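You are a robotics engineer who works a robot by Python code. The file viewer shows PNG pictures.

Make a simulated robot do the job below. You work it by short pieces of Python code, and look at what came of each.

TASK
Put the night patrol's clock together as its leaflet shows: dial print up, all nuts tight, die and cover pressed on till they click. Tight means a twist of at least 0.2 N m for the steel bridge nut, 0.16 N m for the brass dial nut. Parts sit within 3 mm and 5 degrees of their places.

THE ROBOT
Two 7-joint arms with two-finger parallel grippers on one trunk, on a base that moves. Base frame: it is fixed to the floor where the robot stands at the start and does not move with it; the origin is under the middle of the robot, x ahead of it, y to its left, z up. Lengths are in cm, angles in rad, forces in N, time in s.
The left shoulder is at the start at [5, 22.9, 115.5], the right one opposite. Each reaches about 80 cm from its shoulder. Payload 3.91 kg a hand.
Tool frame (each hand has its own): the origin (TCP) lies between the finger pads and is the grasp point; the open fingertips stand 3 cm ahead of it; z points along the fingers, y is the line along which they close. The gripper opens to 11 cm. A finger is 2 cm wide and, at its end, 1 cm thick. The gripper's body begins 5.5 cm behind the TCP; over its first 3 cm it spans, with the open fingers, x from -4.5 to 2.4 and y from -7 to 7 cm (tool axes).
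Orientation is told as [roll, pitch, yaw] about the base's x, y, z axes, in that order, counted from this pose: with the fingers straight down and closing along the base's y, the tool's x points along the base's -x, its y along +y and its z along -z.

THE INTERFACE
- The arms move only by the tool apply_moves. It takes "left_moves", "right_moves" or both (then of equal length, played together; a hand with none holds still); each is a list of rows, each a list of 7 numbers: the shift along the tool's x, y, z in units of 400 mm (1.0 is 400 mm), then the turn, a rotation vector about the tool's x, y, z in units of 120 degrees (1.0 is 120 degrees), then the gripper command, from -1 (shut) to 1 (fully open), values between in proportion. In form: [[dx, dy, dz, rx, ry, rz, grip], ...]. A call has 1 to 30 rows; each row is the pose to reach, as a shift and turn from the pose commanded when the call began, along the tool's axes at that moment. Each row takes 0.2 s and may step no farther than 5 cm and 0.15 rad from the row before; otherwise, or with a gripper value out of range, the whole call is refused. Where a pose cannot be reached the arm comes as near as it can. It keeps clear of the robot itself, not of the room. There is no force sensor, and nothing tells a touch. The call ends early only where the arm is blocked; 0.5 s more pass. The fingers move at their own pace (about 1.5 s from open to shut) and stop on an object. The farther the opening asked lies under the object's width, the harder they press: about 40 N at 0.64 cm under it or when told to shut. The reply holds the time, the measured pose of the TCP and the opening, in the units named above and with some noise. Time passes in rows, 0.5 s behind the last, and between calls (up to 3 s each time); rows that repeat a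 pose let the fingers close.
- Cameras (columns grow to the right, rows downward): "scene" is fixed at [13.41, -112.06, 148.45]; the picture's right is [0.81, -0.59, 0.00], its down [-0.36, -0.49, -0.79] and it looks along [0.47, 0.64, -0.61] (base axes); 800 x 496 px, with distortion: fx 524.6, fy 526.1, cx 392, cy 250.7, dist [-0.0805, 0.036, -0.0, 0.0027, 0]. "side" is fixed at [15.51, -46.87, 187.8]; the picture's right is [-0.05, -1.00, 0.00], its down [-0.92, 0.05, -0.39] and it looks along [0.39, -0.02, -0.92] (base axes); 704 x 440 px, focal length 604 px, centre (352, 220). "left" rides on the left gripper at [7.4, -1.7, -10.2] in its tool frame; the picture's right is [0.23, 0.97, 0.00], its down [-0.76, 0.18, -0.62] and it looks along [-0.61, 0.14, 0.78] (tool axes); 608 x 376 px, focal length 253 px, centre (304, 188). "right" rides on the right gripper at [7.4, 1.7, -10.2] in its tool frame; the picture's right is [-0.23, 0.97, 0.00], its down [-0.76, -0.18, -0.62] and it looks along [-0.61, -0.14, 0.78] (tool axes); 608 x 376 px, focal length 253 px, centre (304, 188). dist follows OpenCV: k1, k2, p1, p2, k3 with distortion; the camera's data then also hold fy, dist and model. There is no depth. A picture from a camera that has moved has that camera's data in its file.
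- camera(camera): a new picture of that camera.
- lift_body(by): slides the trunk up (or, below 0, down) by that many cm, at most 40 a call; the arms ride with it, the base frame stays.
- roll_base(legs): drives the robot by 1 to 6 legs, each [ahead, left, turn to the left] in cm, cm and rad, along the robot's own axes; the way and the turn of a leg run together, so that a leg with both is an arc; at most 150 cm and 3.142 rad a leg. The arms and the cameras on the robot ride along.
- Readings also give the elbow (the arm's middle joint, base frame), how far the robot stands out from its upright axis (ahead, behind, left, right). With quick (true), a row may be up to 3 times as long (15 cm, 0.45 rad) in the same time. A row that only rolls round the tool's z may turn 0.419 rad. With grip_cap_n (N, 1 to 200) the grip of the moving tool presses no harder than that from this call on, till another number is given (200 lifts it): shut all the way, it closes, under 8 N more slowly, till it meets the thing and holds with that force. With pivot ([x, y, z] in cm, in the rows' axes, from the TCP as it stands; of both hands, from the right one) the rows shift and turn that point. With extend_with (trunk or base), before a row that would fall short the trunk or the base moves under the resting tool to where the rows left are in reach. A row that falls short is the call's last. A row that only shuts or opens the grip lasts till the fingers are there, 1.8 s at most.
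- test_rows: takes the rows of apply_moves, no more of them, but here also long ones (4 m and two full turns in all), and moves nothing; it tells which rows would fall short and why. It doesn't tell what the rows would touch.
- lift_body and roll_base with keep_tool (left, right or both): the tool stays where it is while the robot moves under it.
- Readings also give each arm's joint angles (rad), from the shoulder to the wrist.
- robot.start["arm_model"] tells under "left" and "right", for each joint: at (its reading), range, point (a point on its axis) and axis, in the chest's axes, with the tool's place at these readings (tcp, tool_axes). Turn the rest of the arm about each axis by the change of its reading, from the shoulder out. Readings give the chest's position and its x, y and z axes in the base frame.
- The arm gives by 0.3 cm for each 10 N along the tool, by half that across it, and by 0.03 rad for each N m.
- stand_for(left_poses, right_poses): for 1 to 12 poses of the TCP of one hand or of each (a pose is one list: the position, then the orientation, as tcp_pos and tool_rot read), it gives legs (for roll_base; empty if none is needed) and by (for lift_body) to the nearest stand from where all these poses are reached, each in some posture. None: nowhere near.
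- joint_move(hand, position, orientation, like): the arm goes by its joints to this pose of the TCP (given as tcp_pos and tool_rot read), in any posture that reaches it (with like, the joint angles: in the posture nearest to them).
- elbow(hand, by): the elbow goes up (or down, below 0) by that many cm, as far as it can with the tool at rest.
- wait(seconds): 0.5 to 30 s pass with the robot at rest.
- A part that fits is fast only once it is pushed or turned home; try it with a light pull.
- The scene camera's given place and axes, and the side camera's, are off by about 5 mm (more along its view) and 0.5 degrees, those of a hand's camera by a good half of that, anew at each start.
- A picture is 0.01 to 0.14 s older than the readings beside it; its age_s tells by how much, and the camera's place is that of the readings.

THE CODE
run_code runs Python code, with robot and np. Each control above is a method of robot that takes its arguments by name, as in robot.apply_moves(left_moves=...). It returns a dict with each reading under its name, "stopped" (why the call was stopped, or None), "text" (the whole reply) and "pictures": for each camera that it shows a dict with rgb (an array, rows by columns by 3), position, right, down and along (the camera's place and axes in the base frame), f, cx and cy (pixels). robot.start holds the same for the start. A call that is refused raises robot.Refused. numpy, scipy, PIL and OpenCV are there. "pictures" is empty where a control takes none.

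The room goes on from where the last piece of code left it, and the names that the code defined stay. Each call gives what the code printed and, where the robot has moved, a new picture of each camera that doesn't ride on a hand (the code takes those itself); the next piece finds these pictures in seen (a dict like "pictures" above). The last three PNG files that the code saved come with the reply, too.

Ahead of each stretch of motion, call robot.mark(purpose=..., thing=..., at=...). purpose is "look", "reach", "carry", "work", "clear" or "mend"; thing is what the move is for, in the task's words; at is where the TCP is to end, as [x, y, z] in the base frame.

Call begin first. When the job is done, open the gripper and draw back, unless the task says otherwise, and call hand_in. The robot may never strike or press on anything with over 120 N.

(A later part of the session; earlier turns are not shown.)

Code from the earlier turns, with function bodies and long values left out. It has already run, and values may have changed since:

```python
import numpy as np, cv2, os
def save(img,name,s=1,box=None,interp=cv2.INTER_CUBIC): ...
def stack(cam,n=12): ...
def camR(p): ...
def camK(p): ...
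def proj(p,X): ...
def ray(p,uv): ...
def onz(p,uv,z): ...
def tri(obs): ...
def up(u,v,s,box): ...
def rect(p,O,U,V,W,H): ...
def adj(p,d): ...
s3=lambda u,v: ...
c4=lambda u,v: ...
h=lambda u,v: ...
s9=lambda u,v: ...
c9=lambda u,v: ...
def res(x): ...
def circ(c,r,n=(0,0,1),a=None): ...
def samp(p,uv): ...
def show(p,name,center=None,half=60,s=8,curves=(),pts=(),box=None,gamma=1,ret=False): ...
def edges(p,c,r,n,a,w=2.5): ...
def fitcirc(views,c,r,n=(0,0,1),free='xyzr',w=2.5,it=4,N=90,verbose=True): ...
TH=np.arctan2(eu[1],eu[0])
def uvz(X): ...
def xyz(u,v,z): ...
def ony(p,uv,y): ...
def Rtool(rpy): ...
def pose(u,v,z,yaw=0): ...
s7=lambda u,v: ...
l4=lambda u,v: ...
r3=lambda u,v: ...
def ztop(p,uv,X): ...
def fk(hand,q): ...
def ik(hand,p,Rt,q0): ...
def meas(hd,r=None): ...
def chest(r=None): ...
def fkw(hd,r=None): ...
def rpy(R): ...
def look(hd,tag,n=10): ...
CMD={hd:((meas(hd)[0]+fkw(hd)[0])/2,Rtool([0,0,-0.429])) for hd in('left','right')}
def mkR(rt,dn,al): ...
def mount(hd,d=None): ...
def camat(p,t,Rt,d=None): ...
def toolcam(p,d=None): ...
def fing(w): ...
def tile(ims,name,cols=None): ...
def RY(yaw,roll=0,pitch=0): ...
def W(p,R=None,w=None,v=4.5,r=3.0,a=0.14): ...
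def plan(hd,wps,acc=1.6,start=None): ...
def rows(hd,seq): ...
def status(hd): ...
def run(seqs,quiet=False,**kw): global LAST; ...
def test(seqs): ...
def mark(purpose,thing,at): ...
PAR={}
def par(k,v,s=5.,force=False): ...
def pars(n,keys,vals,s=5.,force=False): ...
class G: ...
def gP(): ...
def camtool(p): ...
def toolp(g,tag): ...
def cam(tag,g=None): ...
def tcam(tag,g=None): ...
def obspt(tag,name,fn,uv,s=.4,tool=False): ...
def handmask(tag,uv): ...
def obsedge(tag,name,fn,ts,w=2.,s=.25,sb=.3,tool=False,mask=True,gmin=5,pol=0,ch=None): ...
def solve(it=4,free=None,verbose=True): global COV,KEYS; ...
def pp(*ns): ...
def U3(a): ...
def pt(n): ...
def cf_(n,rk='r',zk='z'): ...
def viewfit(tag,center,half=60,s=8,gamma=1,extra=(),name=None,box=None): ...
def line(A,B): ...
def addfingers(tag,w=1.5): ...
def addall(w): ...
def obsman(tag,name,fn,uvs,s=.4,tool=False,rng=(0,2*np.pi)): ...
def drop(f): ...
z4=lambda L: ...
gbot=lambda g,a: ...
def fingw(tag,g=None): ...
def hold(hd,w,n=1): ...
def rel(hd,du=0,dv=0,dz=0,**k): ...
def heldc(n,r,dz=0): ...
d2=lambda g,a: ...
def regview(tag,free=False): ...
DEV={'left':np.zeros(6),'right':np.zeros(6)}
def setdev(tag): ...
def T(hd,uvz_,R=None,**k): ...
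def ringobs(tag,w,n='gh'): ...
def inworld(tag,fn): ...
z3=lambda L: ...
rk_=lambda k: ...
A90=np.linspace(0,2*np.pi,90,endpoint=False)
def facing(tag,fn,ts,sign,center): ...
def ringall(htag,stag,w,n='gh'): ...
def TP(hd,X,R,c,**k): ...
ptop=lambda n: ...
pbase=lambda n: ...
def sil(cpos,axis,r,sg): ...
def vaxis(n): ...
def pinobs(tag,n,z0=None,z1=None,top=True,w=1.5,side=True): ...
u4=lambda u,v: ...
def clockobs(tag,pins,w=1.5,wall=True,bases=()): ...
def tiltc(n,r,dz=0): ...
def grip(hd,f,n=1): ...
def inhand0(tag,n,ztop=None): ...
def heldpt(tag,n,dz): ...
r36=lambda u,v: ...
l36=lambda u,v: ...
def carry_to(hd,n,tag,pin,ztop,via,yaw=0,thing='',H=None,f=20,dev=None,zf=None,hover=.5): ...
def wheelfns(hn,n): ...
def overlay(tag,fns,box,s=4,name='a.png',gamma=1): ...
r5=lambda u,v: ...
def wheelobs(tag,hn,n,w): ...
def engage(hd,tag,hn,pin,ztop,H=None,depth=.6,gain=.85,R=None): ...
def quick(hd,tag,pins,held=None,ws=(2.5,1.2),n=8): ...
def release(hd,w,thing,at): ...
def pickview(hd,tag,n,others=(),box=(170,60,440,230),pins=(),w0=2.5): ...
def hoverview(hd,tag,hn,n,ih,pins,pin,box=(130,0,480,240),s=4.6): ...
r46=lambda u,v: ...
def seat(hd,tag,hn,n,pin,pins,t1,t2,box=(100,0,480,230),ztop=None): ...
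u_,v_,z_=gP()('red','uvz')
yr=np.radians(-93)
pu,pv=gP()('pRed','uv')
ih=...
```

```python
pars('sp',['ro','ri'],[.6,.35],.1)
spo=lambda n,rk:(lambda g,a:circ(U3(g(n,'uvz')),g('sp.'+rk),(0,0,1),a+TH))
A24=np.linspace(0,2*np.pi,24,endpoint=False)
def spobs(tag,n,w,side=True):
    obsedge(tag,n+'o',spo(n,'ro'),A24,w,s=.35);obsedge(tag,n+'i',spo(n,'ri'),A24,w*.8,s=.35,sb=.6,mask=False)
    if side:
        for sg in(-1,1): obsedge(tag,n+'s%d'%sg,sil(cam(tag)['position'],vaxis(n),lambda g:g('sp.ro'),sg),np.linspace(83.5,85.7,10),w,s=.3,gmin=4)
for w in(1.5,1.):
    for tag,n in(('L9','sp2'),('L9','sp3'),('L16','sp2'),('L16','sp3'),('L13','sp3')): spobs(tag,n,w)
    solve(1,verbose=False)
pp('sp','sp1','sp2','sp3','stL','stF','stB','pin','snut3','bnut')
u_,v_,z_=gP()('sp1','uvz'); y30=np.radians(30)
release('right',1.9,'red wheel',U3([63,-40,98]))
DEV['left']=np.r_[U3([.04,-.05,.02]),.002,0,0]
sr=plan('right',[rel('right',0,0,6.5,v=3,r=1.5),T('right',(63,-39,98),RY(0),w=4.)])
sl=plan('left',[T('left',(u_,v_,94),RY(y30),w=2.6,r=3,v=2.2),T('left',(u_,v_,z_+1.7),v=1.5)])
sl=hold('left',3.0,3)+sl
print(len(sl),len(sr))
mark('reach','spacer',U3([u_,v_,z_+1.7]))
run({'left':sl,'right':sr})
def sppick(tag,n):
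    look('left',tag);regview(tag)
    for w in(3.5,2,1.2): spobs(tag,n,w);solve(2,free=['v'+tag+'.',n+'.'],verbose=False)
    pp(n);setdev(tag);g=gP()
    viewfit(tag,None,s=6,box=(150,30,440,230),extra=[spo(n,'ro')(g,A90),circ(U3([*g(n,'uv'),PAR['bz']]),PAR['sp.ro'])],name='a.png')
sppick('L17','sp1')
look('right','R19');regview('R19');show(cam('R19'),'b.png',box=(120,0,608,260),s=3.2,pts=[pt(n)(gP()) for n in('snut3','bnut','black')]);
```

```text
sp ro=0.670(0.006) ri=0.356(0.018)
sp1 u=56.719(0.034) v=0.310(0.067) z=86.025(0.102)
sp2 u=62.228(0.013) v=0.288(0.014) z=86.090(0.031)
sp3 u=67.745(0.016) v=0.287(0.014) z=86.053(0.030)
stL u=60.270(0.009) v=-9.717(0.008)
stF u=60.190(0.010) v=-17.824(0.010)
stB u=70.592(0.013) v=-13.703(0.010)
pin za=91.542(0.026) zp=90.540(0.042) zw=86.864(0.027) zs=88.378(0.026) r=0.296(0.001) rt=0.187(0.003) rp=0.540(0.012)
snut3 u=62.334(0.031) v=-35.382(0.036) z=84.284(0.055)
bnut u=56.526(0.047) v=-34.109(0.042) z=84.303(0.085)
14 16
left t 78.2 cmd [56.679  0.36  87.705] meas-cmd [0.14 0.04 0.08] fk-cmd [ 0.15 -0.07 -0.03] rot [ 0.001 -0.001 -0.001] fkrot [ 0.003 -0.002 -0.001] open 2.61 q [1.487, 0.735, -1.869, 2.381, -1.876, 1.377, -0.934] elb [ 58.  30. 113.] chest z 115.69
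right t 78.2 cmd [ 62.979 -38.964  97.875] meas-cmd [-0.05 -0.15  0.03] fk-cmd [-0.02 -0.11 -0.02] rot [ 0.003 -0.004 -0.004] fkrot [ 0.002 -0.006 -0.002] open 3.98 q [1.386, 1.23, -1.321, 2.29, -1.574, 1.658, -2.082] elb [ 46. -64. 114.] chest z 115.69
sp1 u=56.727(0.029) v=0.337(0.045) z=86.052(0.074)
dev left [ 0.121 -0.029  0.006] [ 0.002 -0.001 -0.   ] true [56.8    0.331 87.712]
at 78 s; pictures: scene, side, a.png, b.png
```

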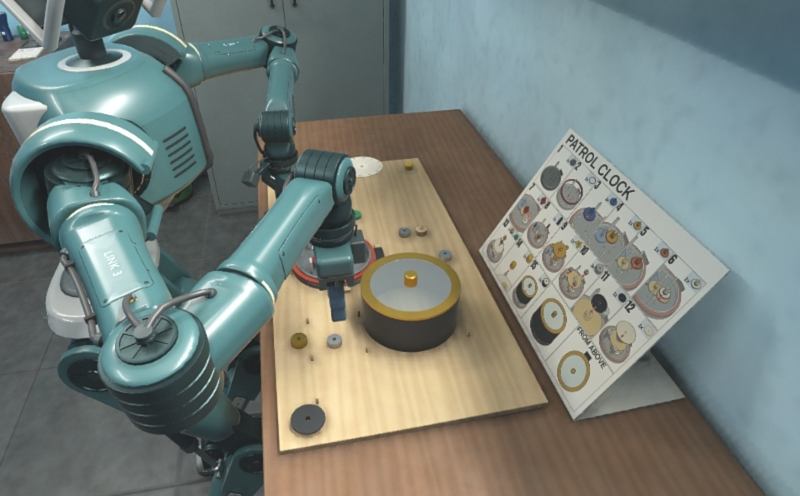

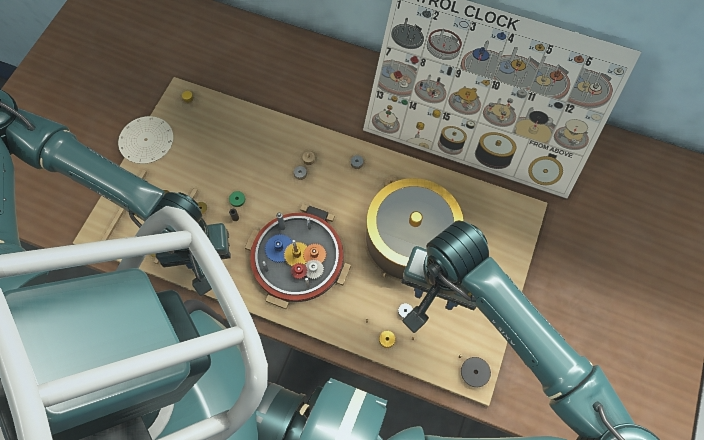

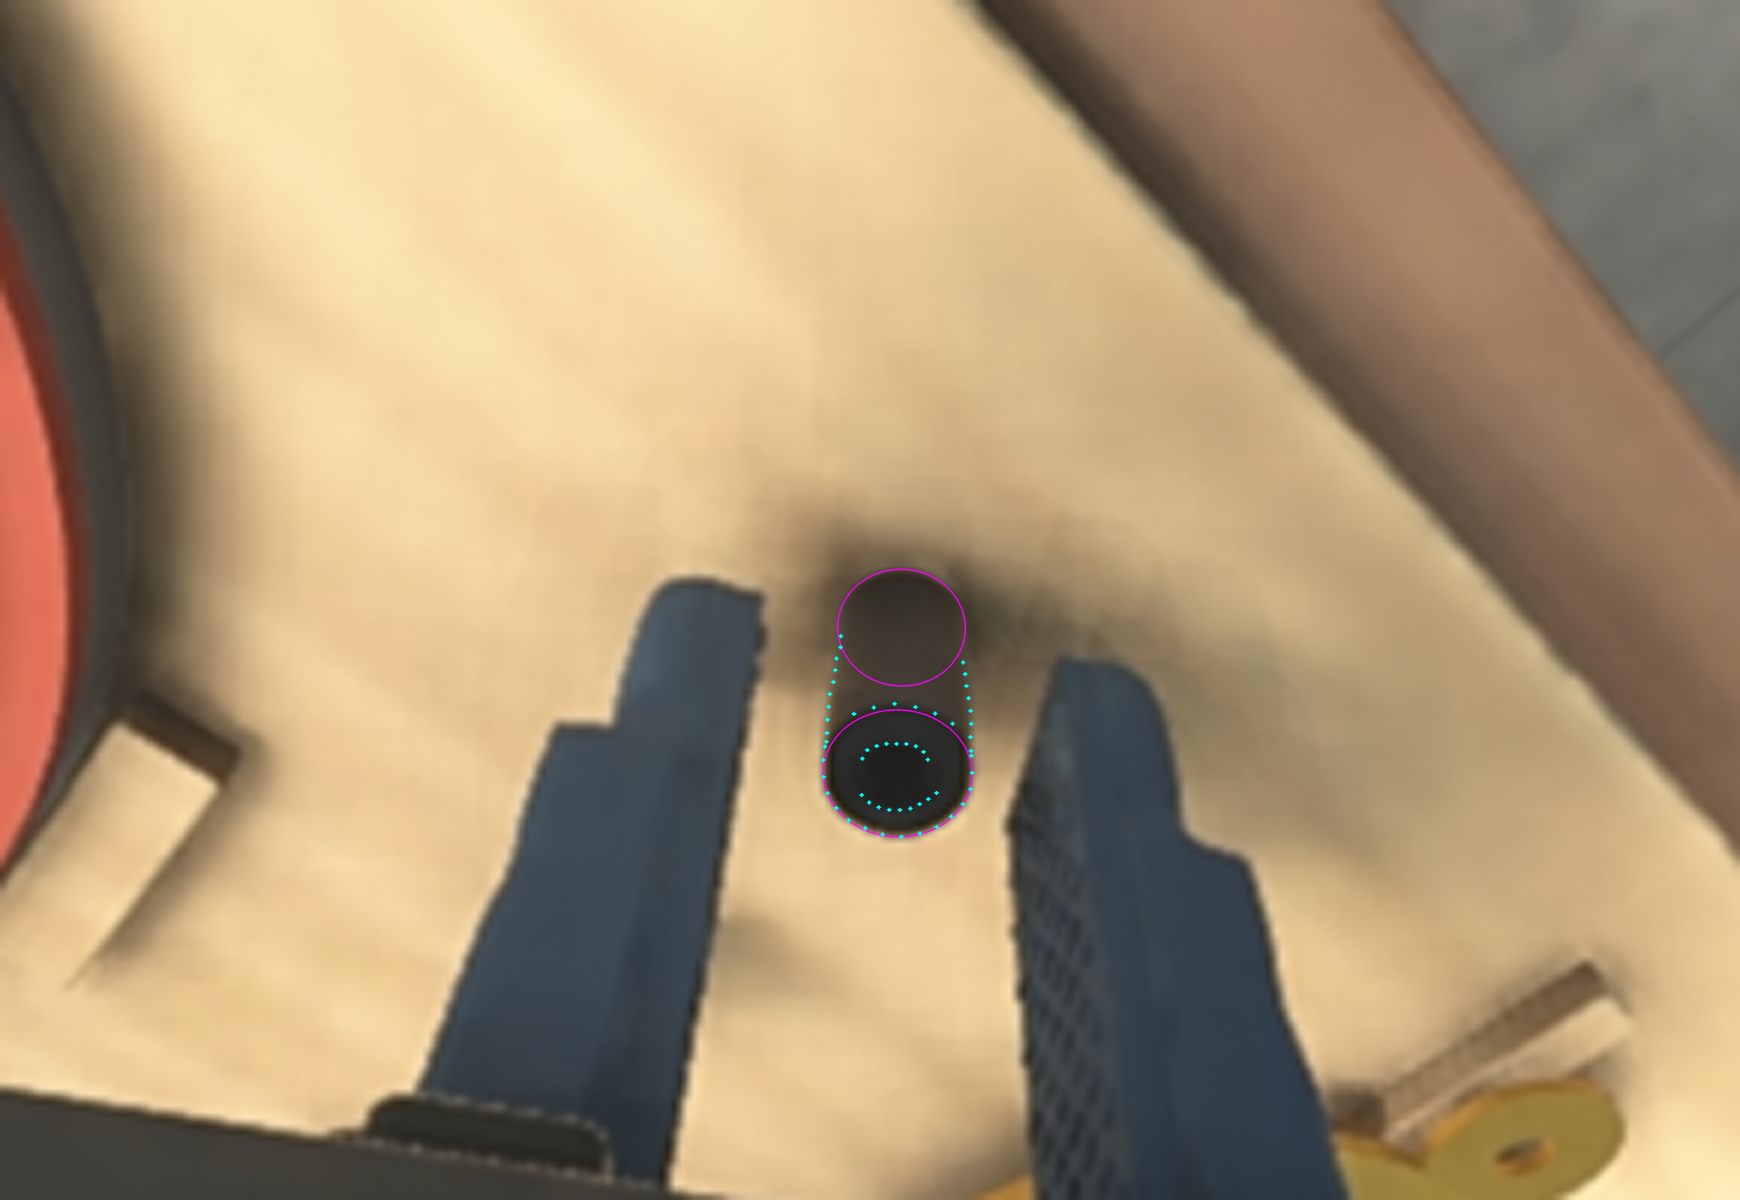

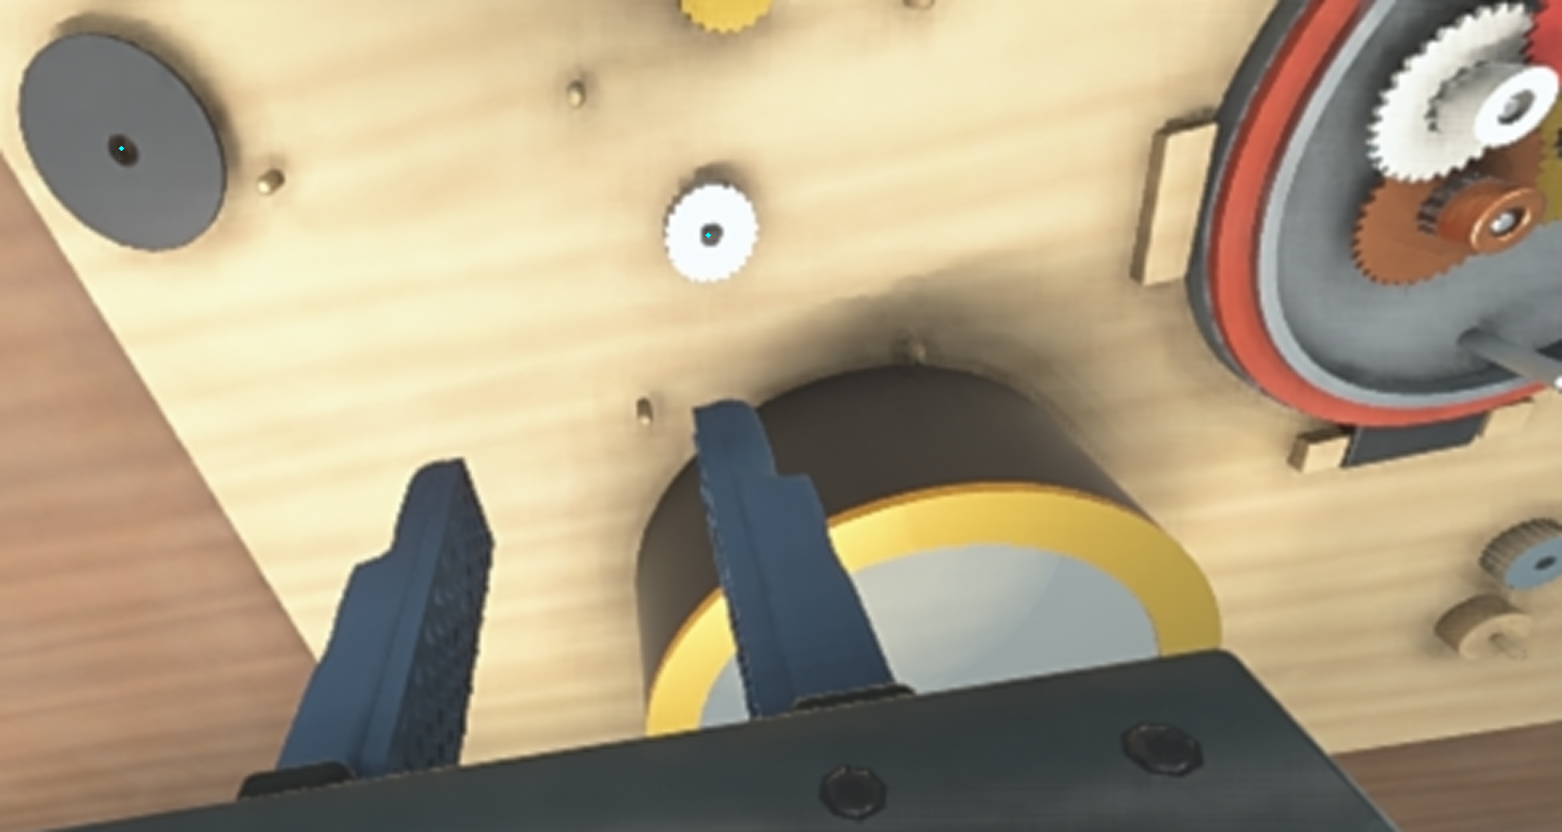

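```python
HS=2.88
def spheld(tag,hn,w):
    ro=lambda g:g('sp.ro')
    obsedge(tag,'so',heldc(hn,ro),np.radians(np.linspace(130,230,12)),w,tool=True,mask=False,s=.35)
    obsedge(tag,'sb',heldc(hn,ro,HS),np.radians(np.linspace(-75,75,16)),w,tool=True,mask=False,s=.35)
    obsedge(tag,'si',heldc(hn,lambda g:g('sp.ri')),A24,w*.8,tool=True,mask=False,s=.4,sb=.6,gmin=3)
def sphover(tag,hn,ih,pins,pin,box=(130,0,480,240),s=4.6):
    look('left',tag);regview(tag);pars(hn,'xyzab',ih,[.1,.02,.05,.02,.005],True)
    for w in(3,2,1.2):
        clockobs(tag,pins,w);obsedge(tag,'wallro',cf_('clk','ro','zw'),A90,min(w,2));spheld(tag,hn,w)
        for n in('pBlue','pCop','pSil','pRed'): 
            if handmask(tag,proj(cam(tag),ptop(n)(gP()))[None])[0] and w<3: pinobs(tag,n,w=1.2,side=False)
        solve(2,free=['v'+tag+'.',hn+'.'],verbose=False)
    pp(hn,pin);setdev(tag);print('bottom',heldpt(tag,hn,HS)[1]);overlay(tag,(heldc(hn,.67),heldc(hn,.67,HS)),box,s)
pu,pv=gP()('stF','uv'); devL=np.r_[U3([.05,-.04,0]),.003,0,.001]
ih=carry_to('left','sp1','L17','stF',PAR['pin.zs'],[(56.7,.3,89.8,y30,dict(v=2.5,r=3)),(pu,pv,89.8,y30,dict(r=.8,v=3.5))],yaw=y30,thing='spacer',H=HS,dev=devL)
sphover('L18','h1',ih,('stL','arbor'),'stF',box=(170,0,560,240),s=4.4)
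```

```text
inhand [0.062 0.    1.66  0.001 0.   ]
left t 79.2 cmd [56.679  0.36  87.705] meas-cmd [0.14 0.04 0.1 ] fk-cmd [ 0.15 -0.07 -0.03] rot [ 0.001 -0.001 -0.001] fkrot [ 0.003 -0.002 -0.001] open 1.24 q [1.487, 0.735, -1.869, 2.381, -1.876, 1.377, -0.934] elb [ 58.  30. 113.] chest z 115.69
left t 81.6 cmd [ 60.194 -17.753  93.418] meas-cmd [0.08 0.04 0.04] fk-cmd [0.06 0.06 0.12] rot [-0.     0.002 -0.001] fkrot [-0.001 -0.    -0.001] open 1.23 q [1.578, 0.113, -1.688, 1.915, -1.606, 1.456, -0.817] elb [ 65.  12. 116.] chest z 115.96
h1 x=0.066(0.029) y=-0.010(0.009) z=1.671(0.045) a=-0.000(0.008) b=-0.002(0.004)
stF u=60.190(-1.000) v=-17.824(-1.000)
dev left [ 0.083 -0.015  0.093] [ 0.     0.001 -0.001] true [ 60.277 -17.767  93.511]
bottom [ 60.232 -17.827  88.96 ]
at 82 s; pictures: scene, side, a.png
```

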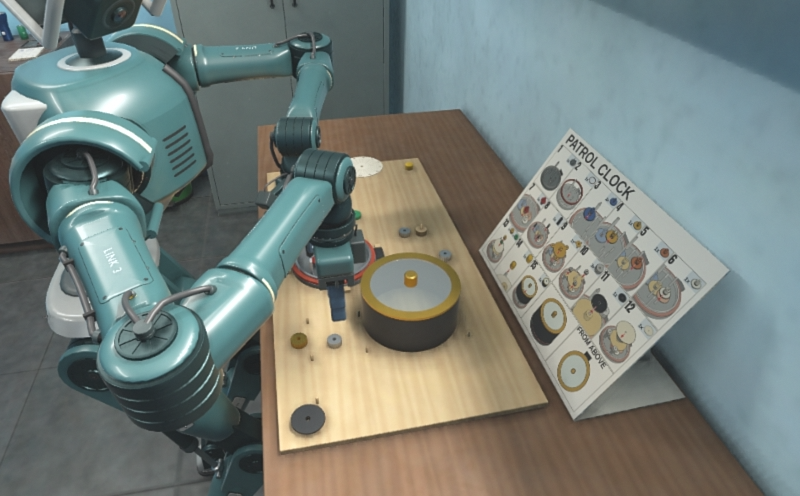

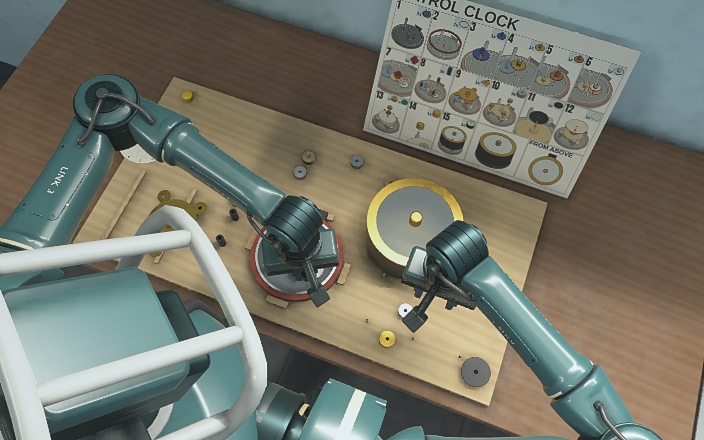

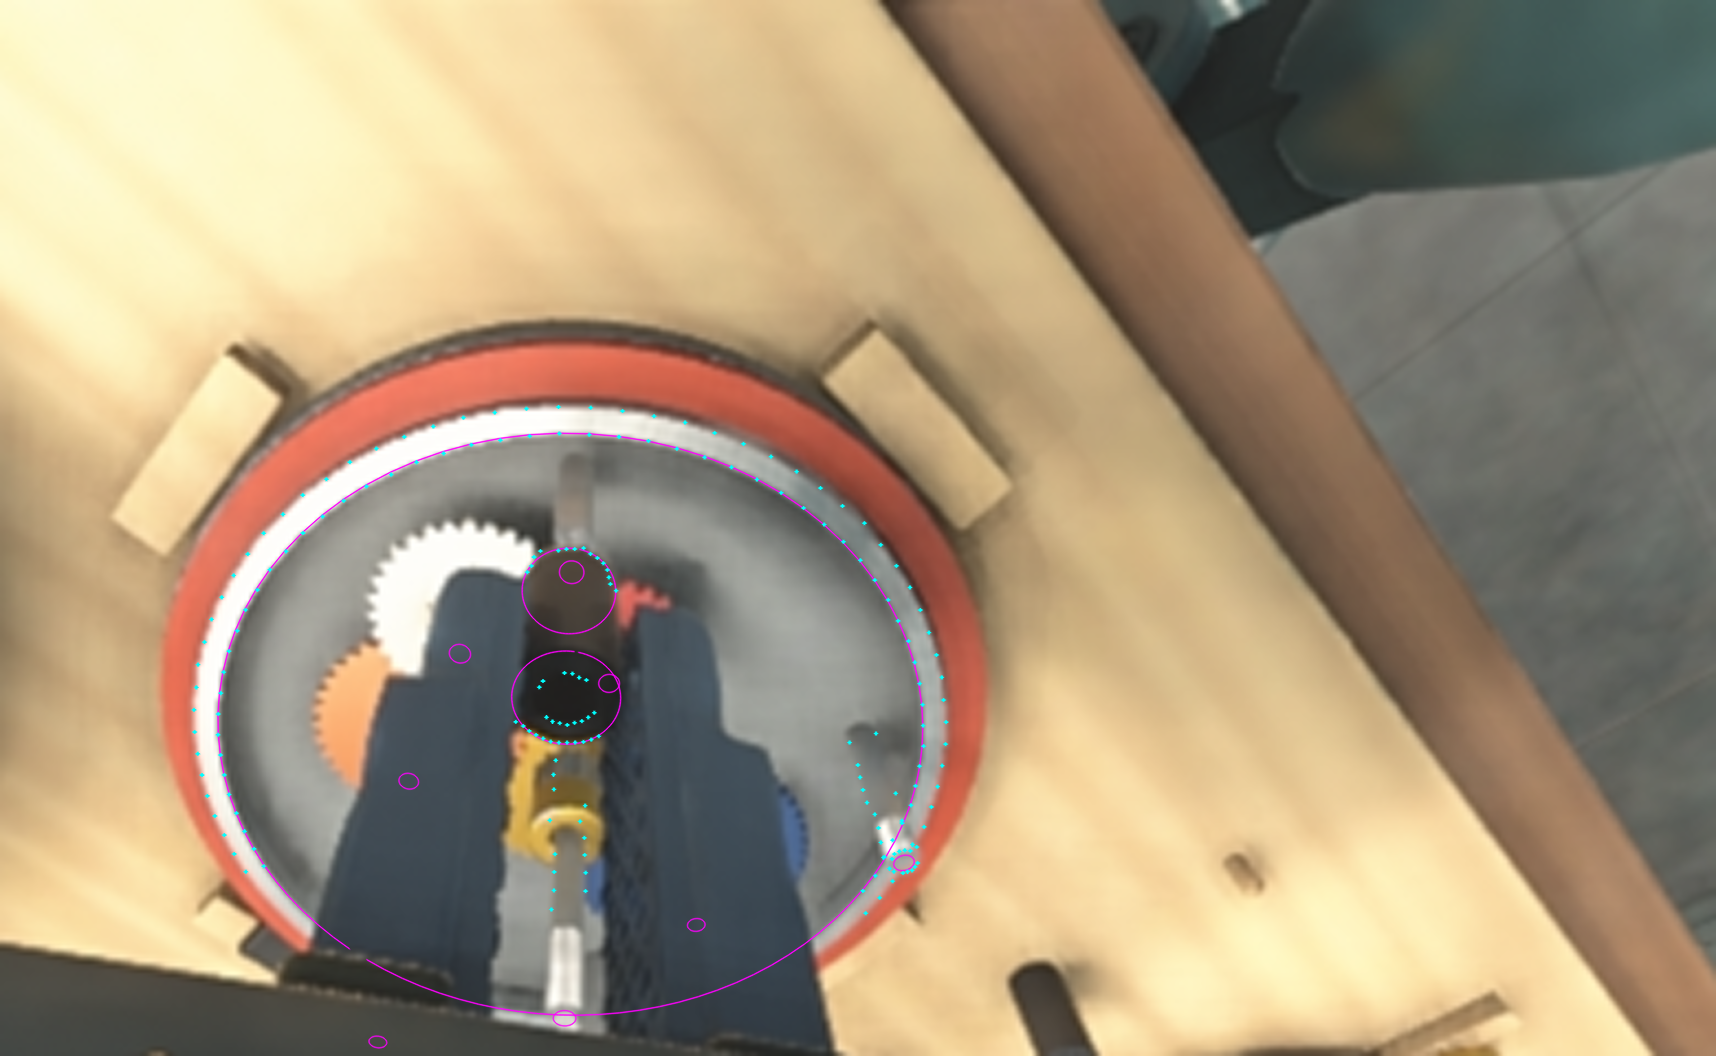

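```python
def spquick(tag,hn,src,pins):
    look('left',tag,6);regview(tag,True);pars(hn,'xyzab',gP()(src,'xyzab'),[.1,.02,.2,.05,.01],True)
    for w in(3,2,1.2):
        clockobs(tag,pins,w);obsedge(tag,'wallro',cf_('clk','ro','zw'),A90,min(w,2));spheld(tag,hn,w);solve(2,free=['v'+tag+'.',hn+'.'],verbose=False)
    setdev(tag);pp(hn);print('bottom',heldpt(tag,hn,HS)[1])
def spseat(tag,hn,pin,pins,t1,t2,box):
    z0=DEV['left'][2]; engage('left',tag,hn,pin,PAR['pin.zs'],H=HS)
    spquick(t1,hn+'b',hn,pins); X=heldpt(t1,hn+'b',HS)[1]
    if DEV['left'][2]-z0>.22 or abs(PAR[hn+'b.z']-PAR[hn+'.z'])>.25 or abs(PAR[hn+'b.a'])>.06:
        print('RESISTANCE'); overlay(t1,(heldc(hn+'b',.67),heldc(hn+'b',.67,HS)),box,4.4); return False
    e=.5*(gP()(pin,'uv')-X[:2]); dz=PAR['clk.zf']-.06-heldpt(t1,hn,HS)[1][2]
    run({'left':plan('left',[rel('left',e[0],e[1],dz+1,v=1.1,r=0),rel('left',e[0],e[1],dz,v=.6)])})
    spquick(t2,hn+'c',hn,pins); overlay(t2,(heldc(hn+'c',.67),heldc(hn+'c',.67,HS)),box,3.5); 
    for t in(t1,t2): drop(lambda k:k[0]==t)
    return True
spseat('L18','h1','stF',('stL',),'L19','L20',(170,40,500,240))
```

```text
corr [-0.035  0.003]
left t 82.6 cmd [ 60.159 -17.75   92.236] meas-cmd [ 0.14  0.07 -0.18] fk-cmd [0.14 0.03 0.07] rot [-0.001  0.003  0.001] fkrot [-0.003  0.     0.001] open 1.23 q [1.557, 0.112, -1.71, 1.909, -1.634, 1.438, -0.817] elb [ 65.  12. 115.] chest z 115.96
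dev left [ 0.123  0.013 -0.087] [-0.002  0.001  0.001] true [ 60.282 -17.737  92.149]
h1b x=0.057(0.061) y=-0.002(0.013) z=1.680(0.097) a=-0.001(0.011) b=0.002(0.005)
bottom [ 60.236 -17.785  87.589]
left t 84.0 cmd [ 60.136 -17.77   88.778] meas-cmd [ 0.09 -0.01  0.06] fk-cmd [0.07 0.13 0.04] rot [-0.001  0.002  0.001] fkrot [ 0.001  0.003 -0.   ] open 1.23 q [1.499, 0.105, -1.773, 1.887, -1.705, 1.391, -0.819] elb [ 65.  11. 113.] chest z 115.96
dev left [ 0.101  0.03  -0.004] [-0.     0.002  0.   ] true [ 60.237 -17.74   88.774]
h1c x=0.081(0.060) y=-0.009(0.013) z=1.647(0.097) a=-0.019(0.012) b=0.005(0.005)
bottom [ 60.209 -17.765  84.248]
at 84 s; pictures: scene, side, a.png
```

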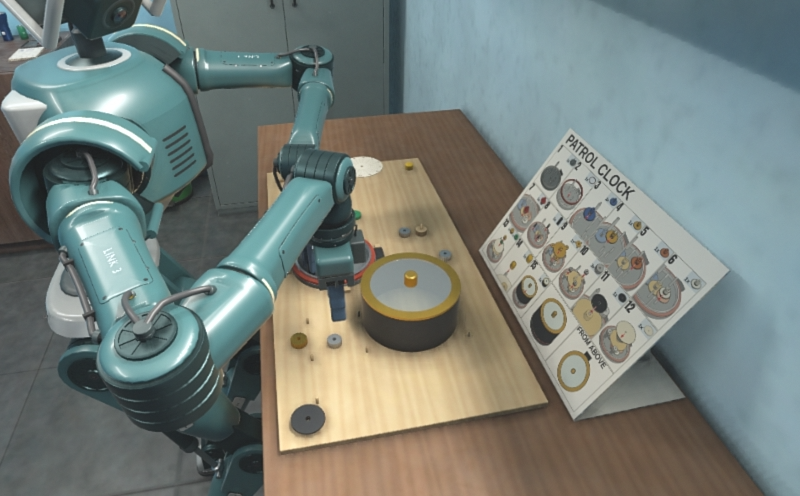

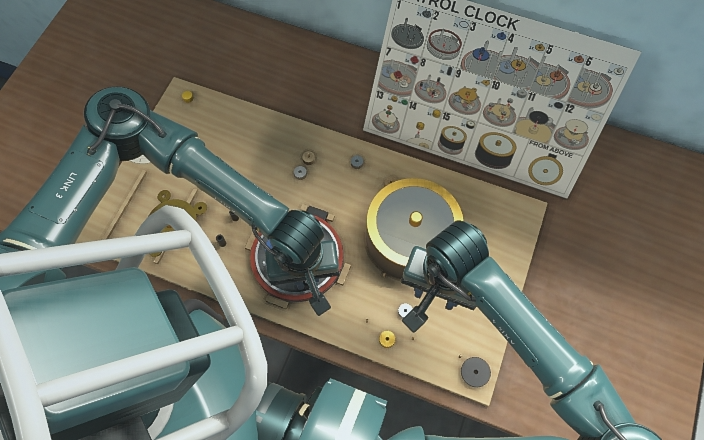

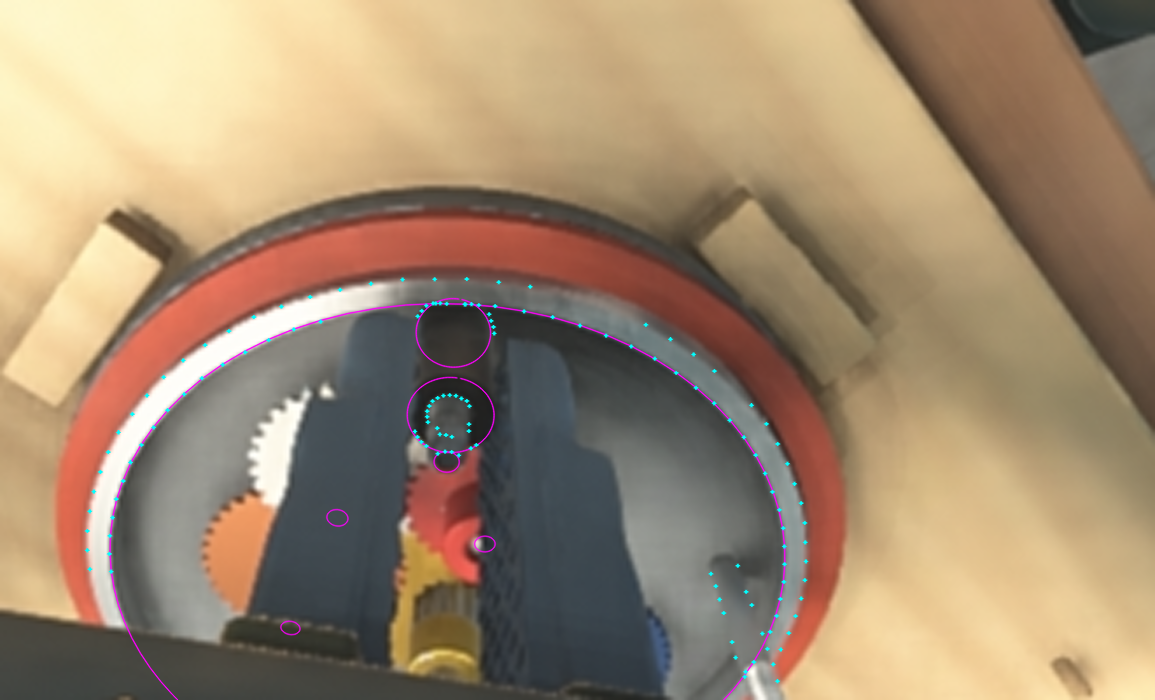

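```python
def spfetch(n,pin,tp,th,hn,pins,box,zc=89.8,yaw=y30,up_=4.2):
    u_,v_,z_=gP()(n,'uvz'); release('left',1.85,'spacer',CMD['left'][0]+[0,0,up_])
    DEV['left']=np.r_[U3([.08,0,.02]),.002,0,0]
    mark('reach','spacer',U3([u_,v_,z_+1.7]))
    run({'left':plan('left',[rel('left',0,0,up_,v=2.5,r=.8),T('left',(u_,v_,92.5),RY(yaw),w=2.6,r=2.5,v=3.5),T('left',(u_,v_,z_+1.7),v=1.5)])})
    sppick(tp,n); c=toolp(gP(),tp)[1].T@(U3(gP()(n,'uvz'))-toolp(gP(),tp)[0]); assert abs(c[0])<.35 and abs(c[1])<.25,c
    pu,pv=gP()(pin,'uv')
    ih=carry_to('left',n,tp,pin,PAR['pin.zs'],[(u_,v_,zc,yaw,dict(v=2.5,r=3)),(pu,pv,zc,yaw,dict(r=.8,v=3.5))],yaw=yaw,thing='spacer',H=HS,dev=np.r_[U3([.08,-.03,.02]),.001,.001,0])
    sphover(th,hn,ih,pins,pin,box=box,s=4.2)
spfetch('sp2','stL','L21','L22','h2',('arbor','stB'),(80,0,460,240))
```

```text
left t 87.2 cmd [62.148  0.288 87.77 ] meas-cmd [ 0.03 -0.02  0.07] fk-cmd [0.04 0.15 0.1 ] rot [-0.001  0.003  0.001] fkrot [-0.001  0.002 -0.001] open 2.55 q [1.506, 0.728, -1.841, 2.204, -1.799, 1.346, -1.112] elb [ 59.  30. 114.] chest z 116.01
sp2 u=62.233(0.006) v=0.288(0.005) z=86.088(0.010)
dev left [0.052 0.055 0.076] [-0.001  0.002  0.   ] true [62.2    0.343 87.846]
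inhand [-0.004  0.     1.758 -0.002  0.   ]
left t 88.4 cmd [62.148  0.288 87.77 ] meas-cmd [ 0.04 -0.04  0.06] fk-cmd [0.07 0.12 0.13] rot [-0.     0.001 -0.003] fkrot [-0.002  0.001  0.001] open 1.26 q [1.506, 0.728, -1.84, 2.204, -1.799, 1.346, -1.11] elb [ 59.  30. 114.] chest z 116.01
left t 90.2 cmd [60.186 -9.689 93.496] meas-cmd [ 0.09 -0.04  0.2 ] fk-cmd [0.08 0.12 0.1 ] rot [-0.002  0.002 -0.001] fkrot [-0.002  0.001 -0.001] open 1.26 q [1.592, 0.382, -1.714, 2.131, -1.628, 1.443, -0.869] elb [ 63.  20. 116.] chest z 116.1
h2 x=-0.020(0.029) y=-0.002(0.009) z=1.765(0.045) a=-0.002(0.009) b=0.001(0.004)
stL u=60.270(-1.000) v=-9.717(-1.000)
dev left [0.095 0.016 0.104] [-0.001  0.001 -0.001] true [60.282 -9.674 93.6  ]
bottom [60.308 -9.668 88.955]
at 90 s; pictures: scene, side, a.png
```

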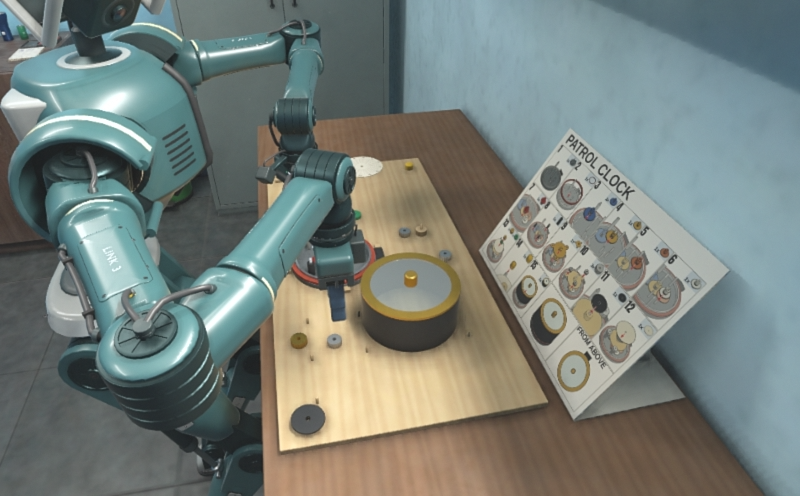

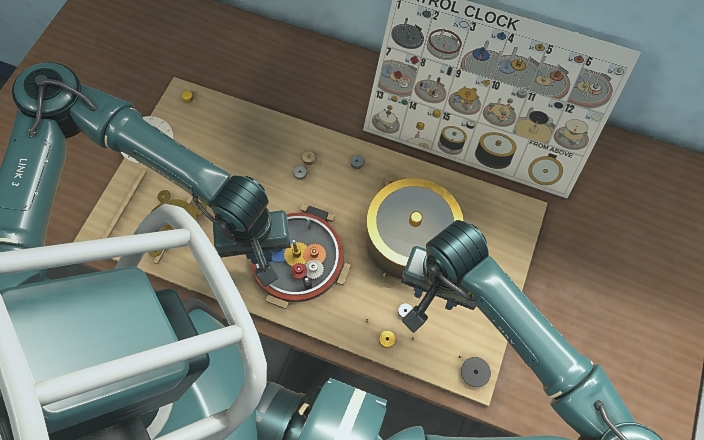

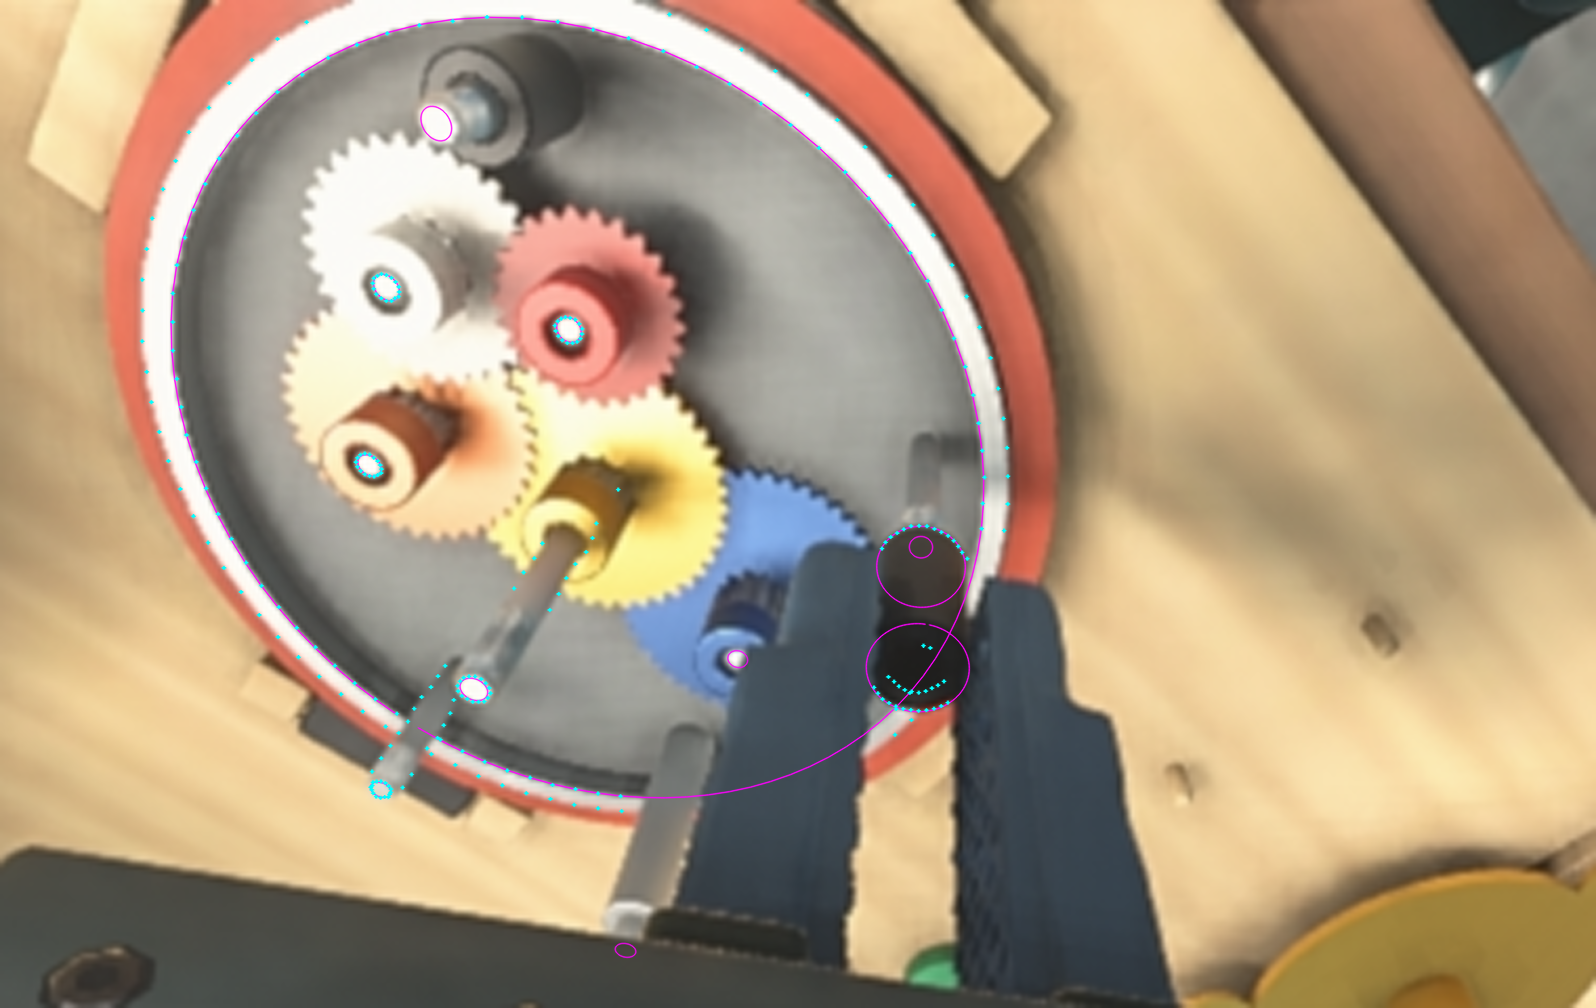

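```python
ok=spseat('L22','h2','stL',('arbor','stF'),'L23','L24',(80,0,460,240))
os.replace('a.png','b.png')
if ok and abs(heldpt('L24','h2',HS)[1][2]-PAR['clk.zf'])<.2:
    spfetch('sp3','stB','L25','L26','h3',('arbor',),(150,0,530,240),zc=91.5)
```

```text
corr [-0.032 -0.041]
left t 91.1 cmd [60.155 -9.731 92.319] meas-cmd [ 0.1   0.14 -0.04] fk-cmd [ 0.12  0.19 -0.04] rot [ 0.    -0.    -0.002] fkrot [-0.     0.001  0.001] open 1.26 q [1.567, 0.38, -1.737, 2.124, -1.663, 1.429, -0.867] elb [ 64.  20. 116.] chest z 116.1
dev left [0.118 0.02  0.002] [-0.     0.001 -0.001] true [60.272 -9.711 92.322]
h2b x=-0.054(0.061) y=-0.004(0.013) z=1.809(0.097) a=0.002(0.010) b=0.002(0.005)
bottom [60.316 -9.691 87.633]
left t 92.5 cmd [60.132 -9.744 88.783] meas-cmd [ 0.12  0.01 -0.05] fk-cmd [0.07 0.1  0.05] rot [-0.     0.002 -0.002] fkrot [-0.001  0.002 -0.002] open 1.25 q [1.504, 0.368, -1.798, 2.098, -1.754, 1.384, -0.867] elb [ 64.  20. 114.] chest z 116.1
dev left [ 0.125 -0.025  0.065] [-0.001  0.002 -0.002] true [60.257 -9.769 88.849]
h2c x=0.005(0.061) y=-0.007(0.012) z=1.760(0.098) a=-0.020(0.011) b=0.007(0.005)
bottom [60.294 -9.739 84.21 ]
left t 95.5 cmd [67.665  0.287 87.733] meas-cmd [ 0.   -0.05  0.01] fk-cmd [ 0.03 -0.21  0.06] rot [ 0.001 -0.001 -0.002] fkrot [-0.002  0.    -0.002] open 2.55 q [1.531, 0.677, -1.827, 2.005, -1.721, 1.326, -1.271] elb [ 59.  28. 114.] chest z 115.75
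sp3 u=67.747(0.008) v=0.290(0.006) z=86.051(0.010)
dev left [ 0.057 -0.103  0.024] [-0.    -0.    -0.002] true [67.722  0.184 87.757]
inhand [-0.075  0.     1.706 -0.     0.   ]
left t 96.5 cmd [67.665  0.287 87.733] meas-cmd [ 0.02 -0.04 -0.  ] fk-cmd [ 0.09 -0.14  0.06] rot [-0.001 -0.001 -0.002] fkrot [-0.002 -0.002 -0.001] open 1.26 q [1.531, 0.679, -1.827, 2.005, -1.723, 1.326, -1.271] elb [ 59.  28. 114.] chest z 115.75
left t 99.0 cmd [ 70.447 -13.711  93.444] meas-cmd [ 0.15 -0.05 -0.03] fk-cmd [ 0.16 -0.04  0.12] rot [ 0.    -0.    -0.002] fkrot [-0.002 -0.001 -0.001] open 1.26 q [1.593, 0.232, -1.71, 1.676, -1.566, 1.433, -1.178] elb [ 65.  15. 117.] chest z 116.2
h3 x=-0.031(0.031) y=-0.005(0.009) z=1.722(0.045) a=-0.008(0.009) b=0.004(0.004)
stB u=70.592(-1.000) v=-13.703(-1.000)
dev left [ 0.131 -0.147 -0.026] [-0.    -0.    -0.001] true [ 70.578 -13.858  93.419]
bottom [ 70.63  -13.83   88.817]
at 99 s; pictures: scene, side, b.png, a.png
```

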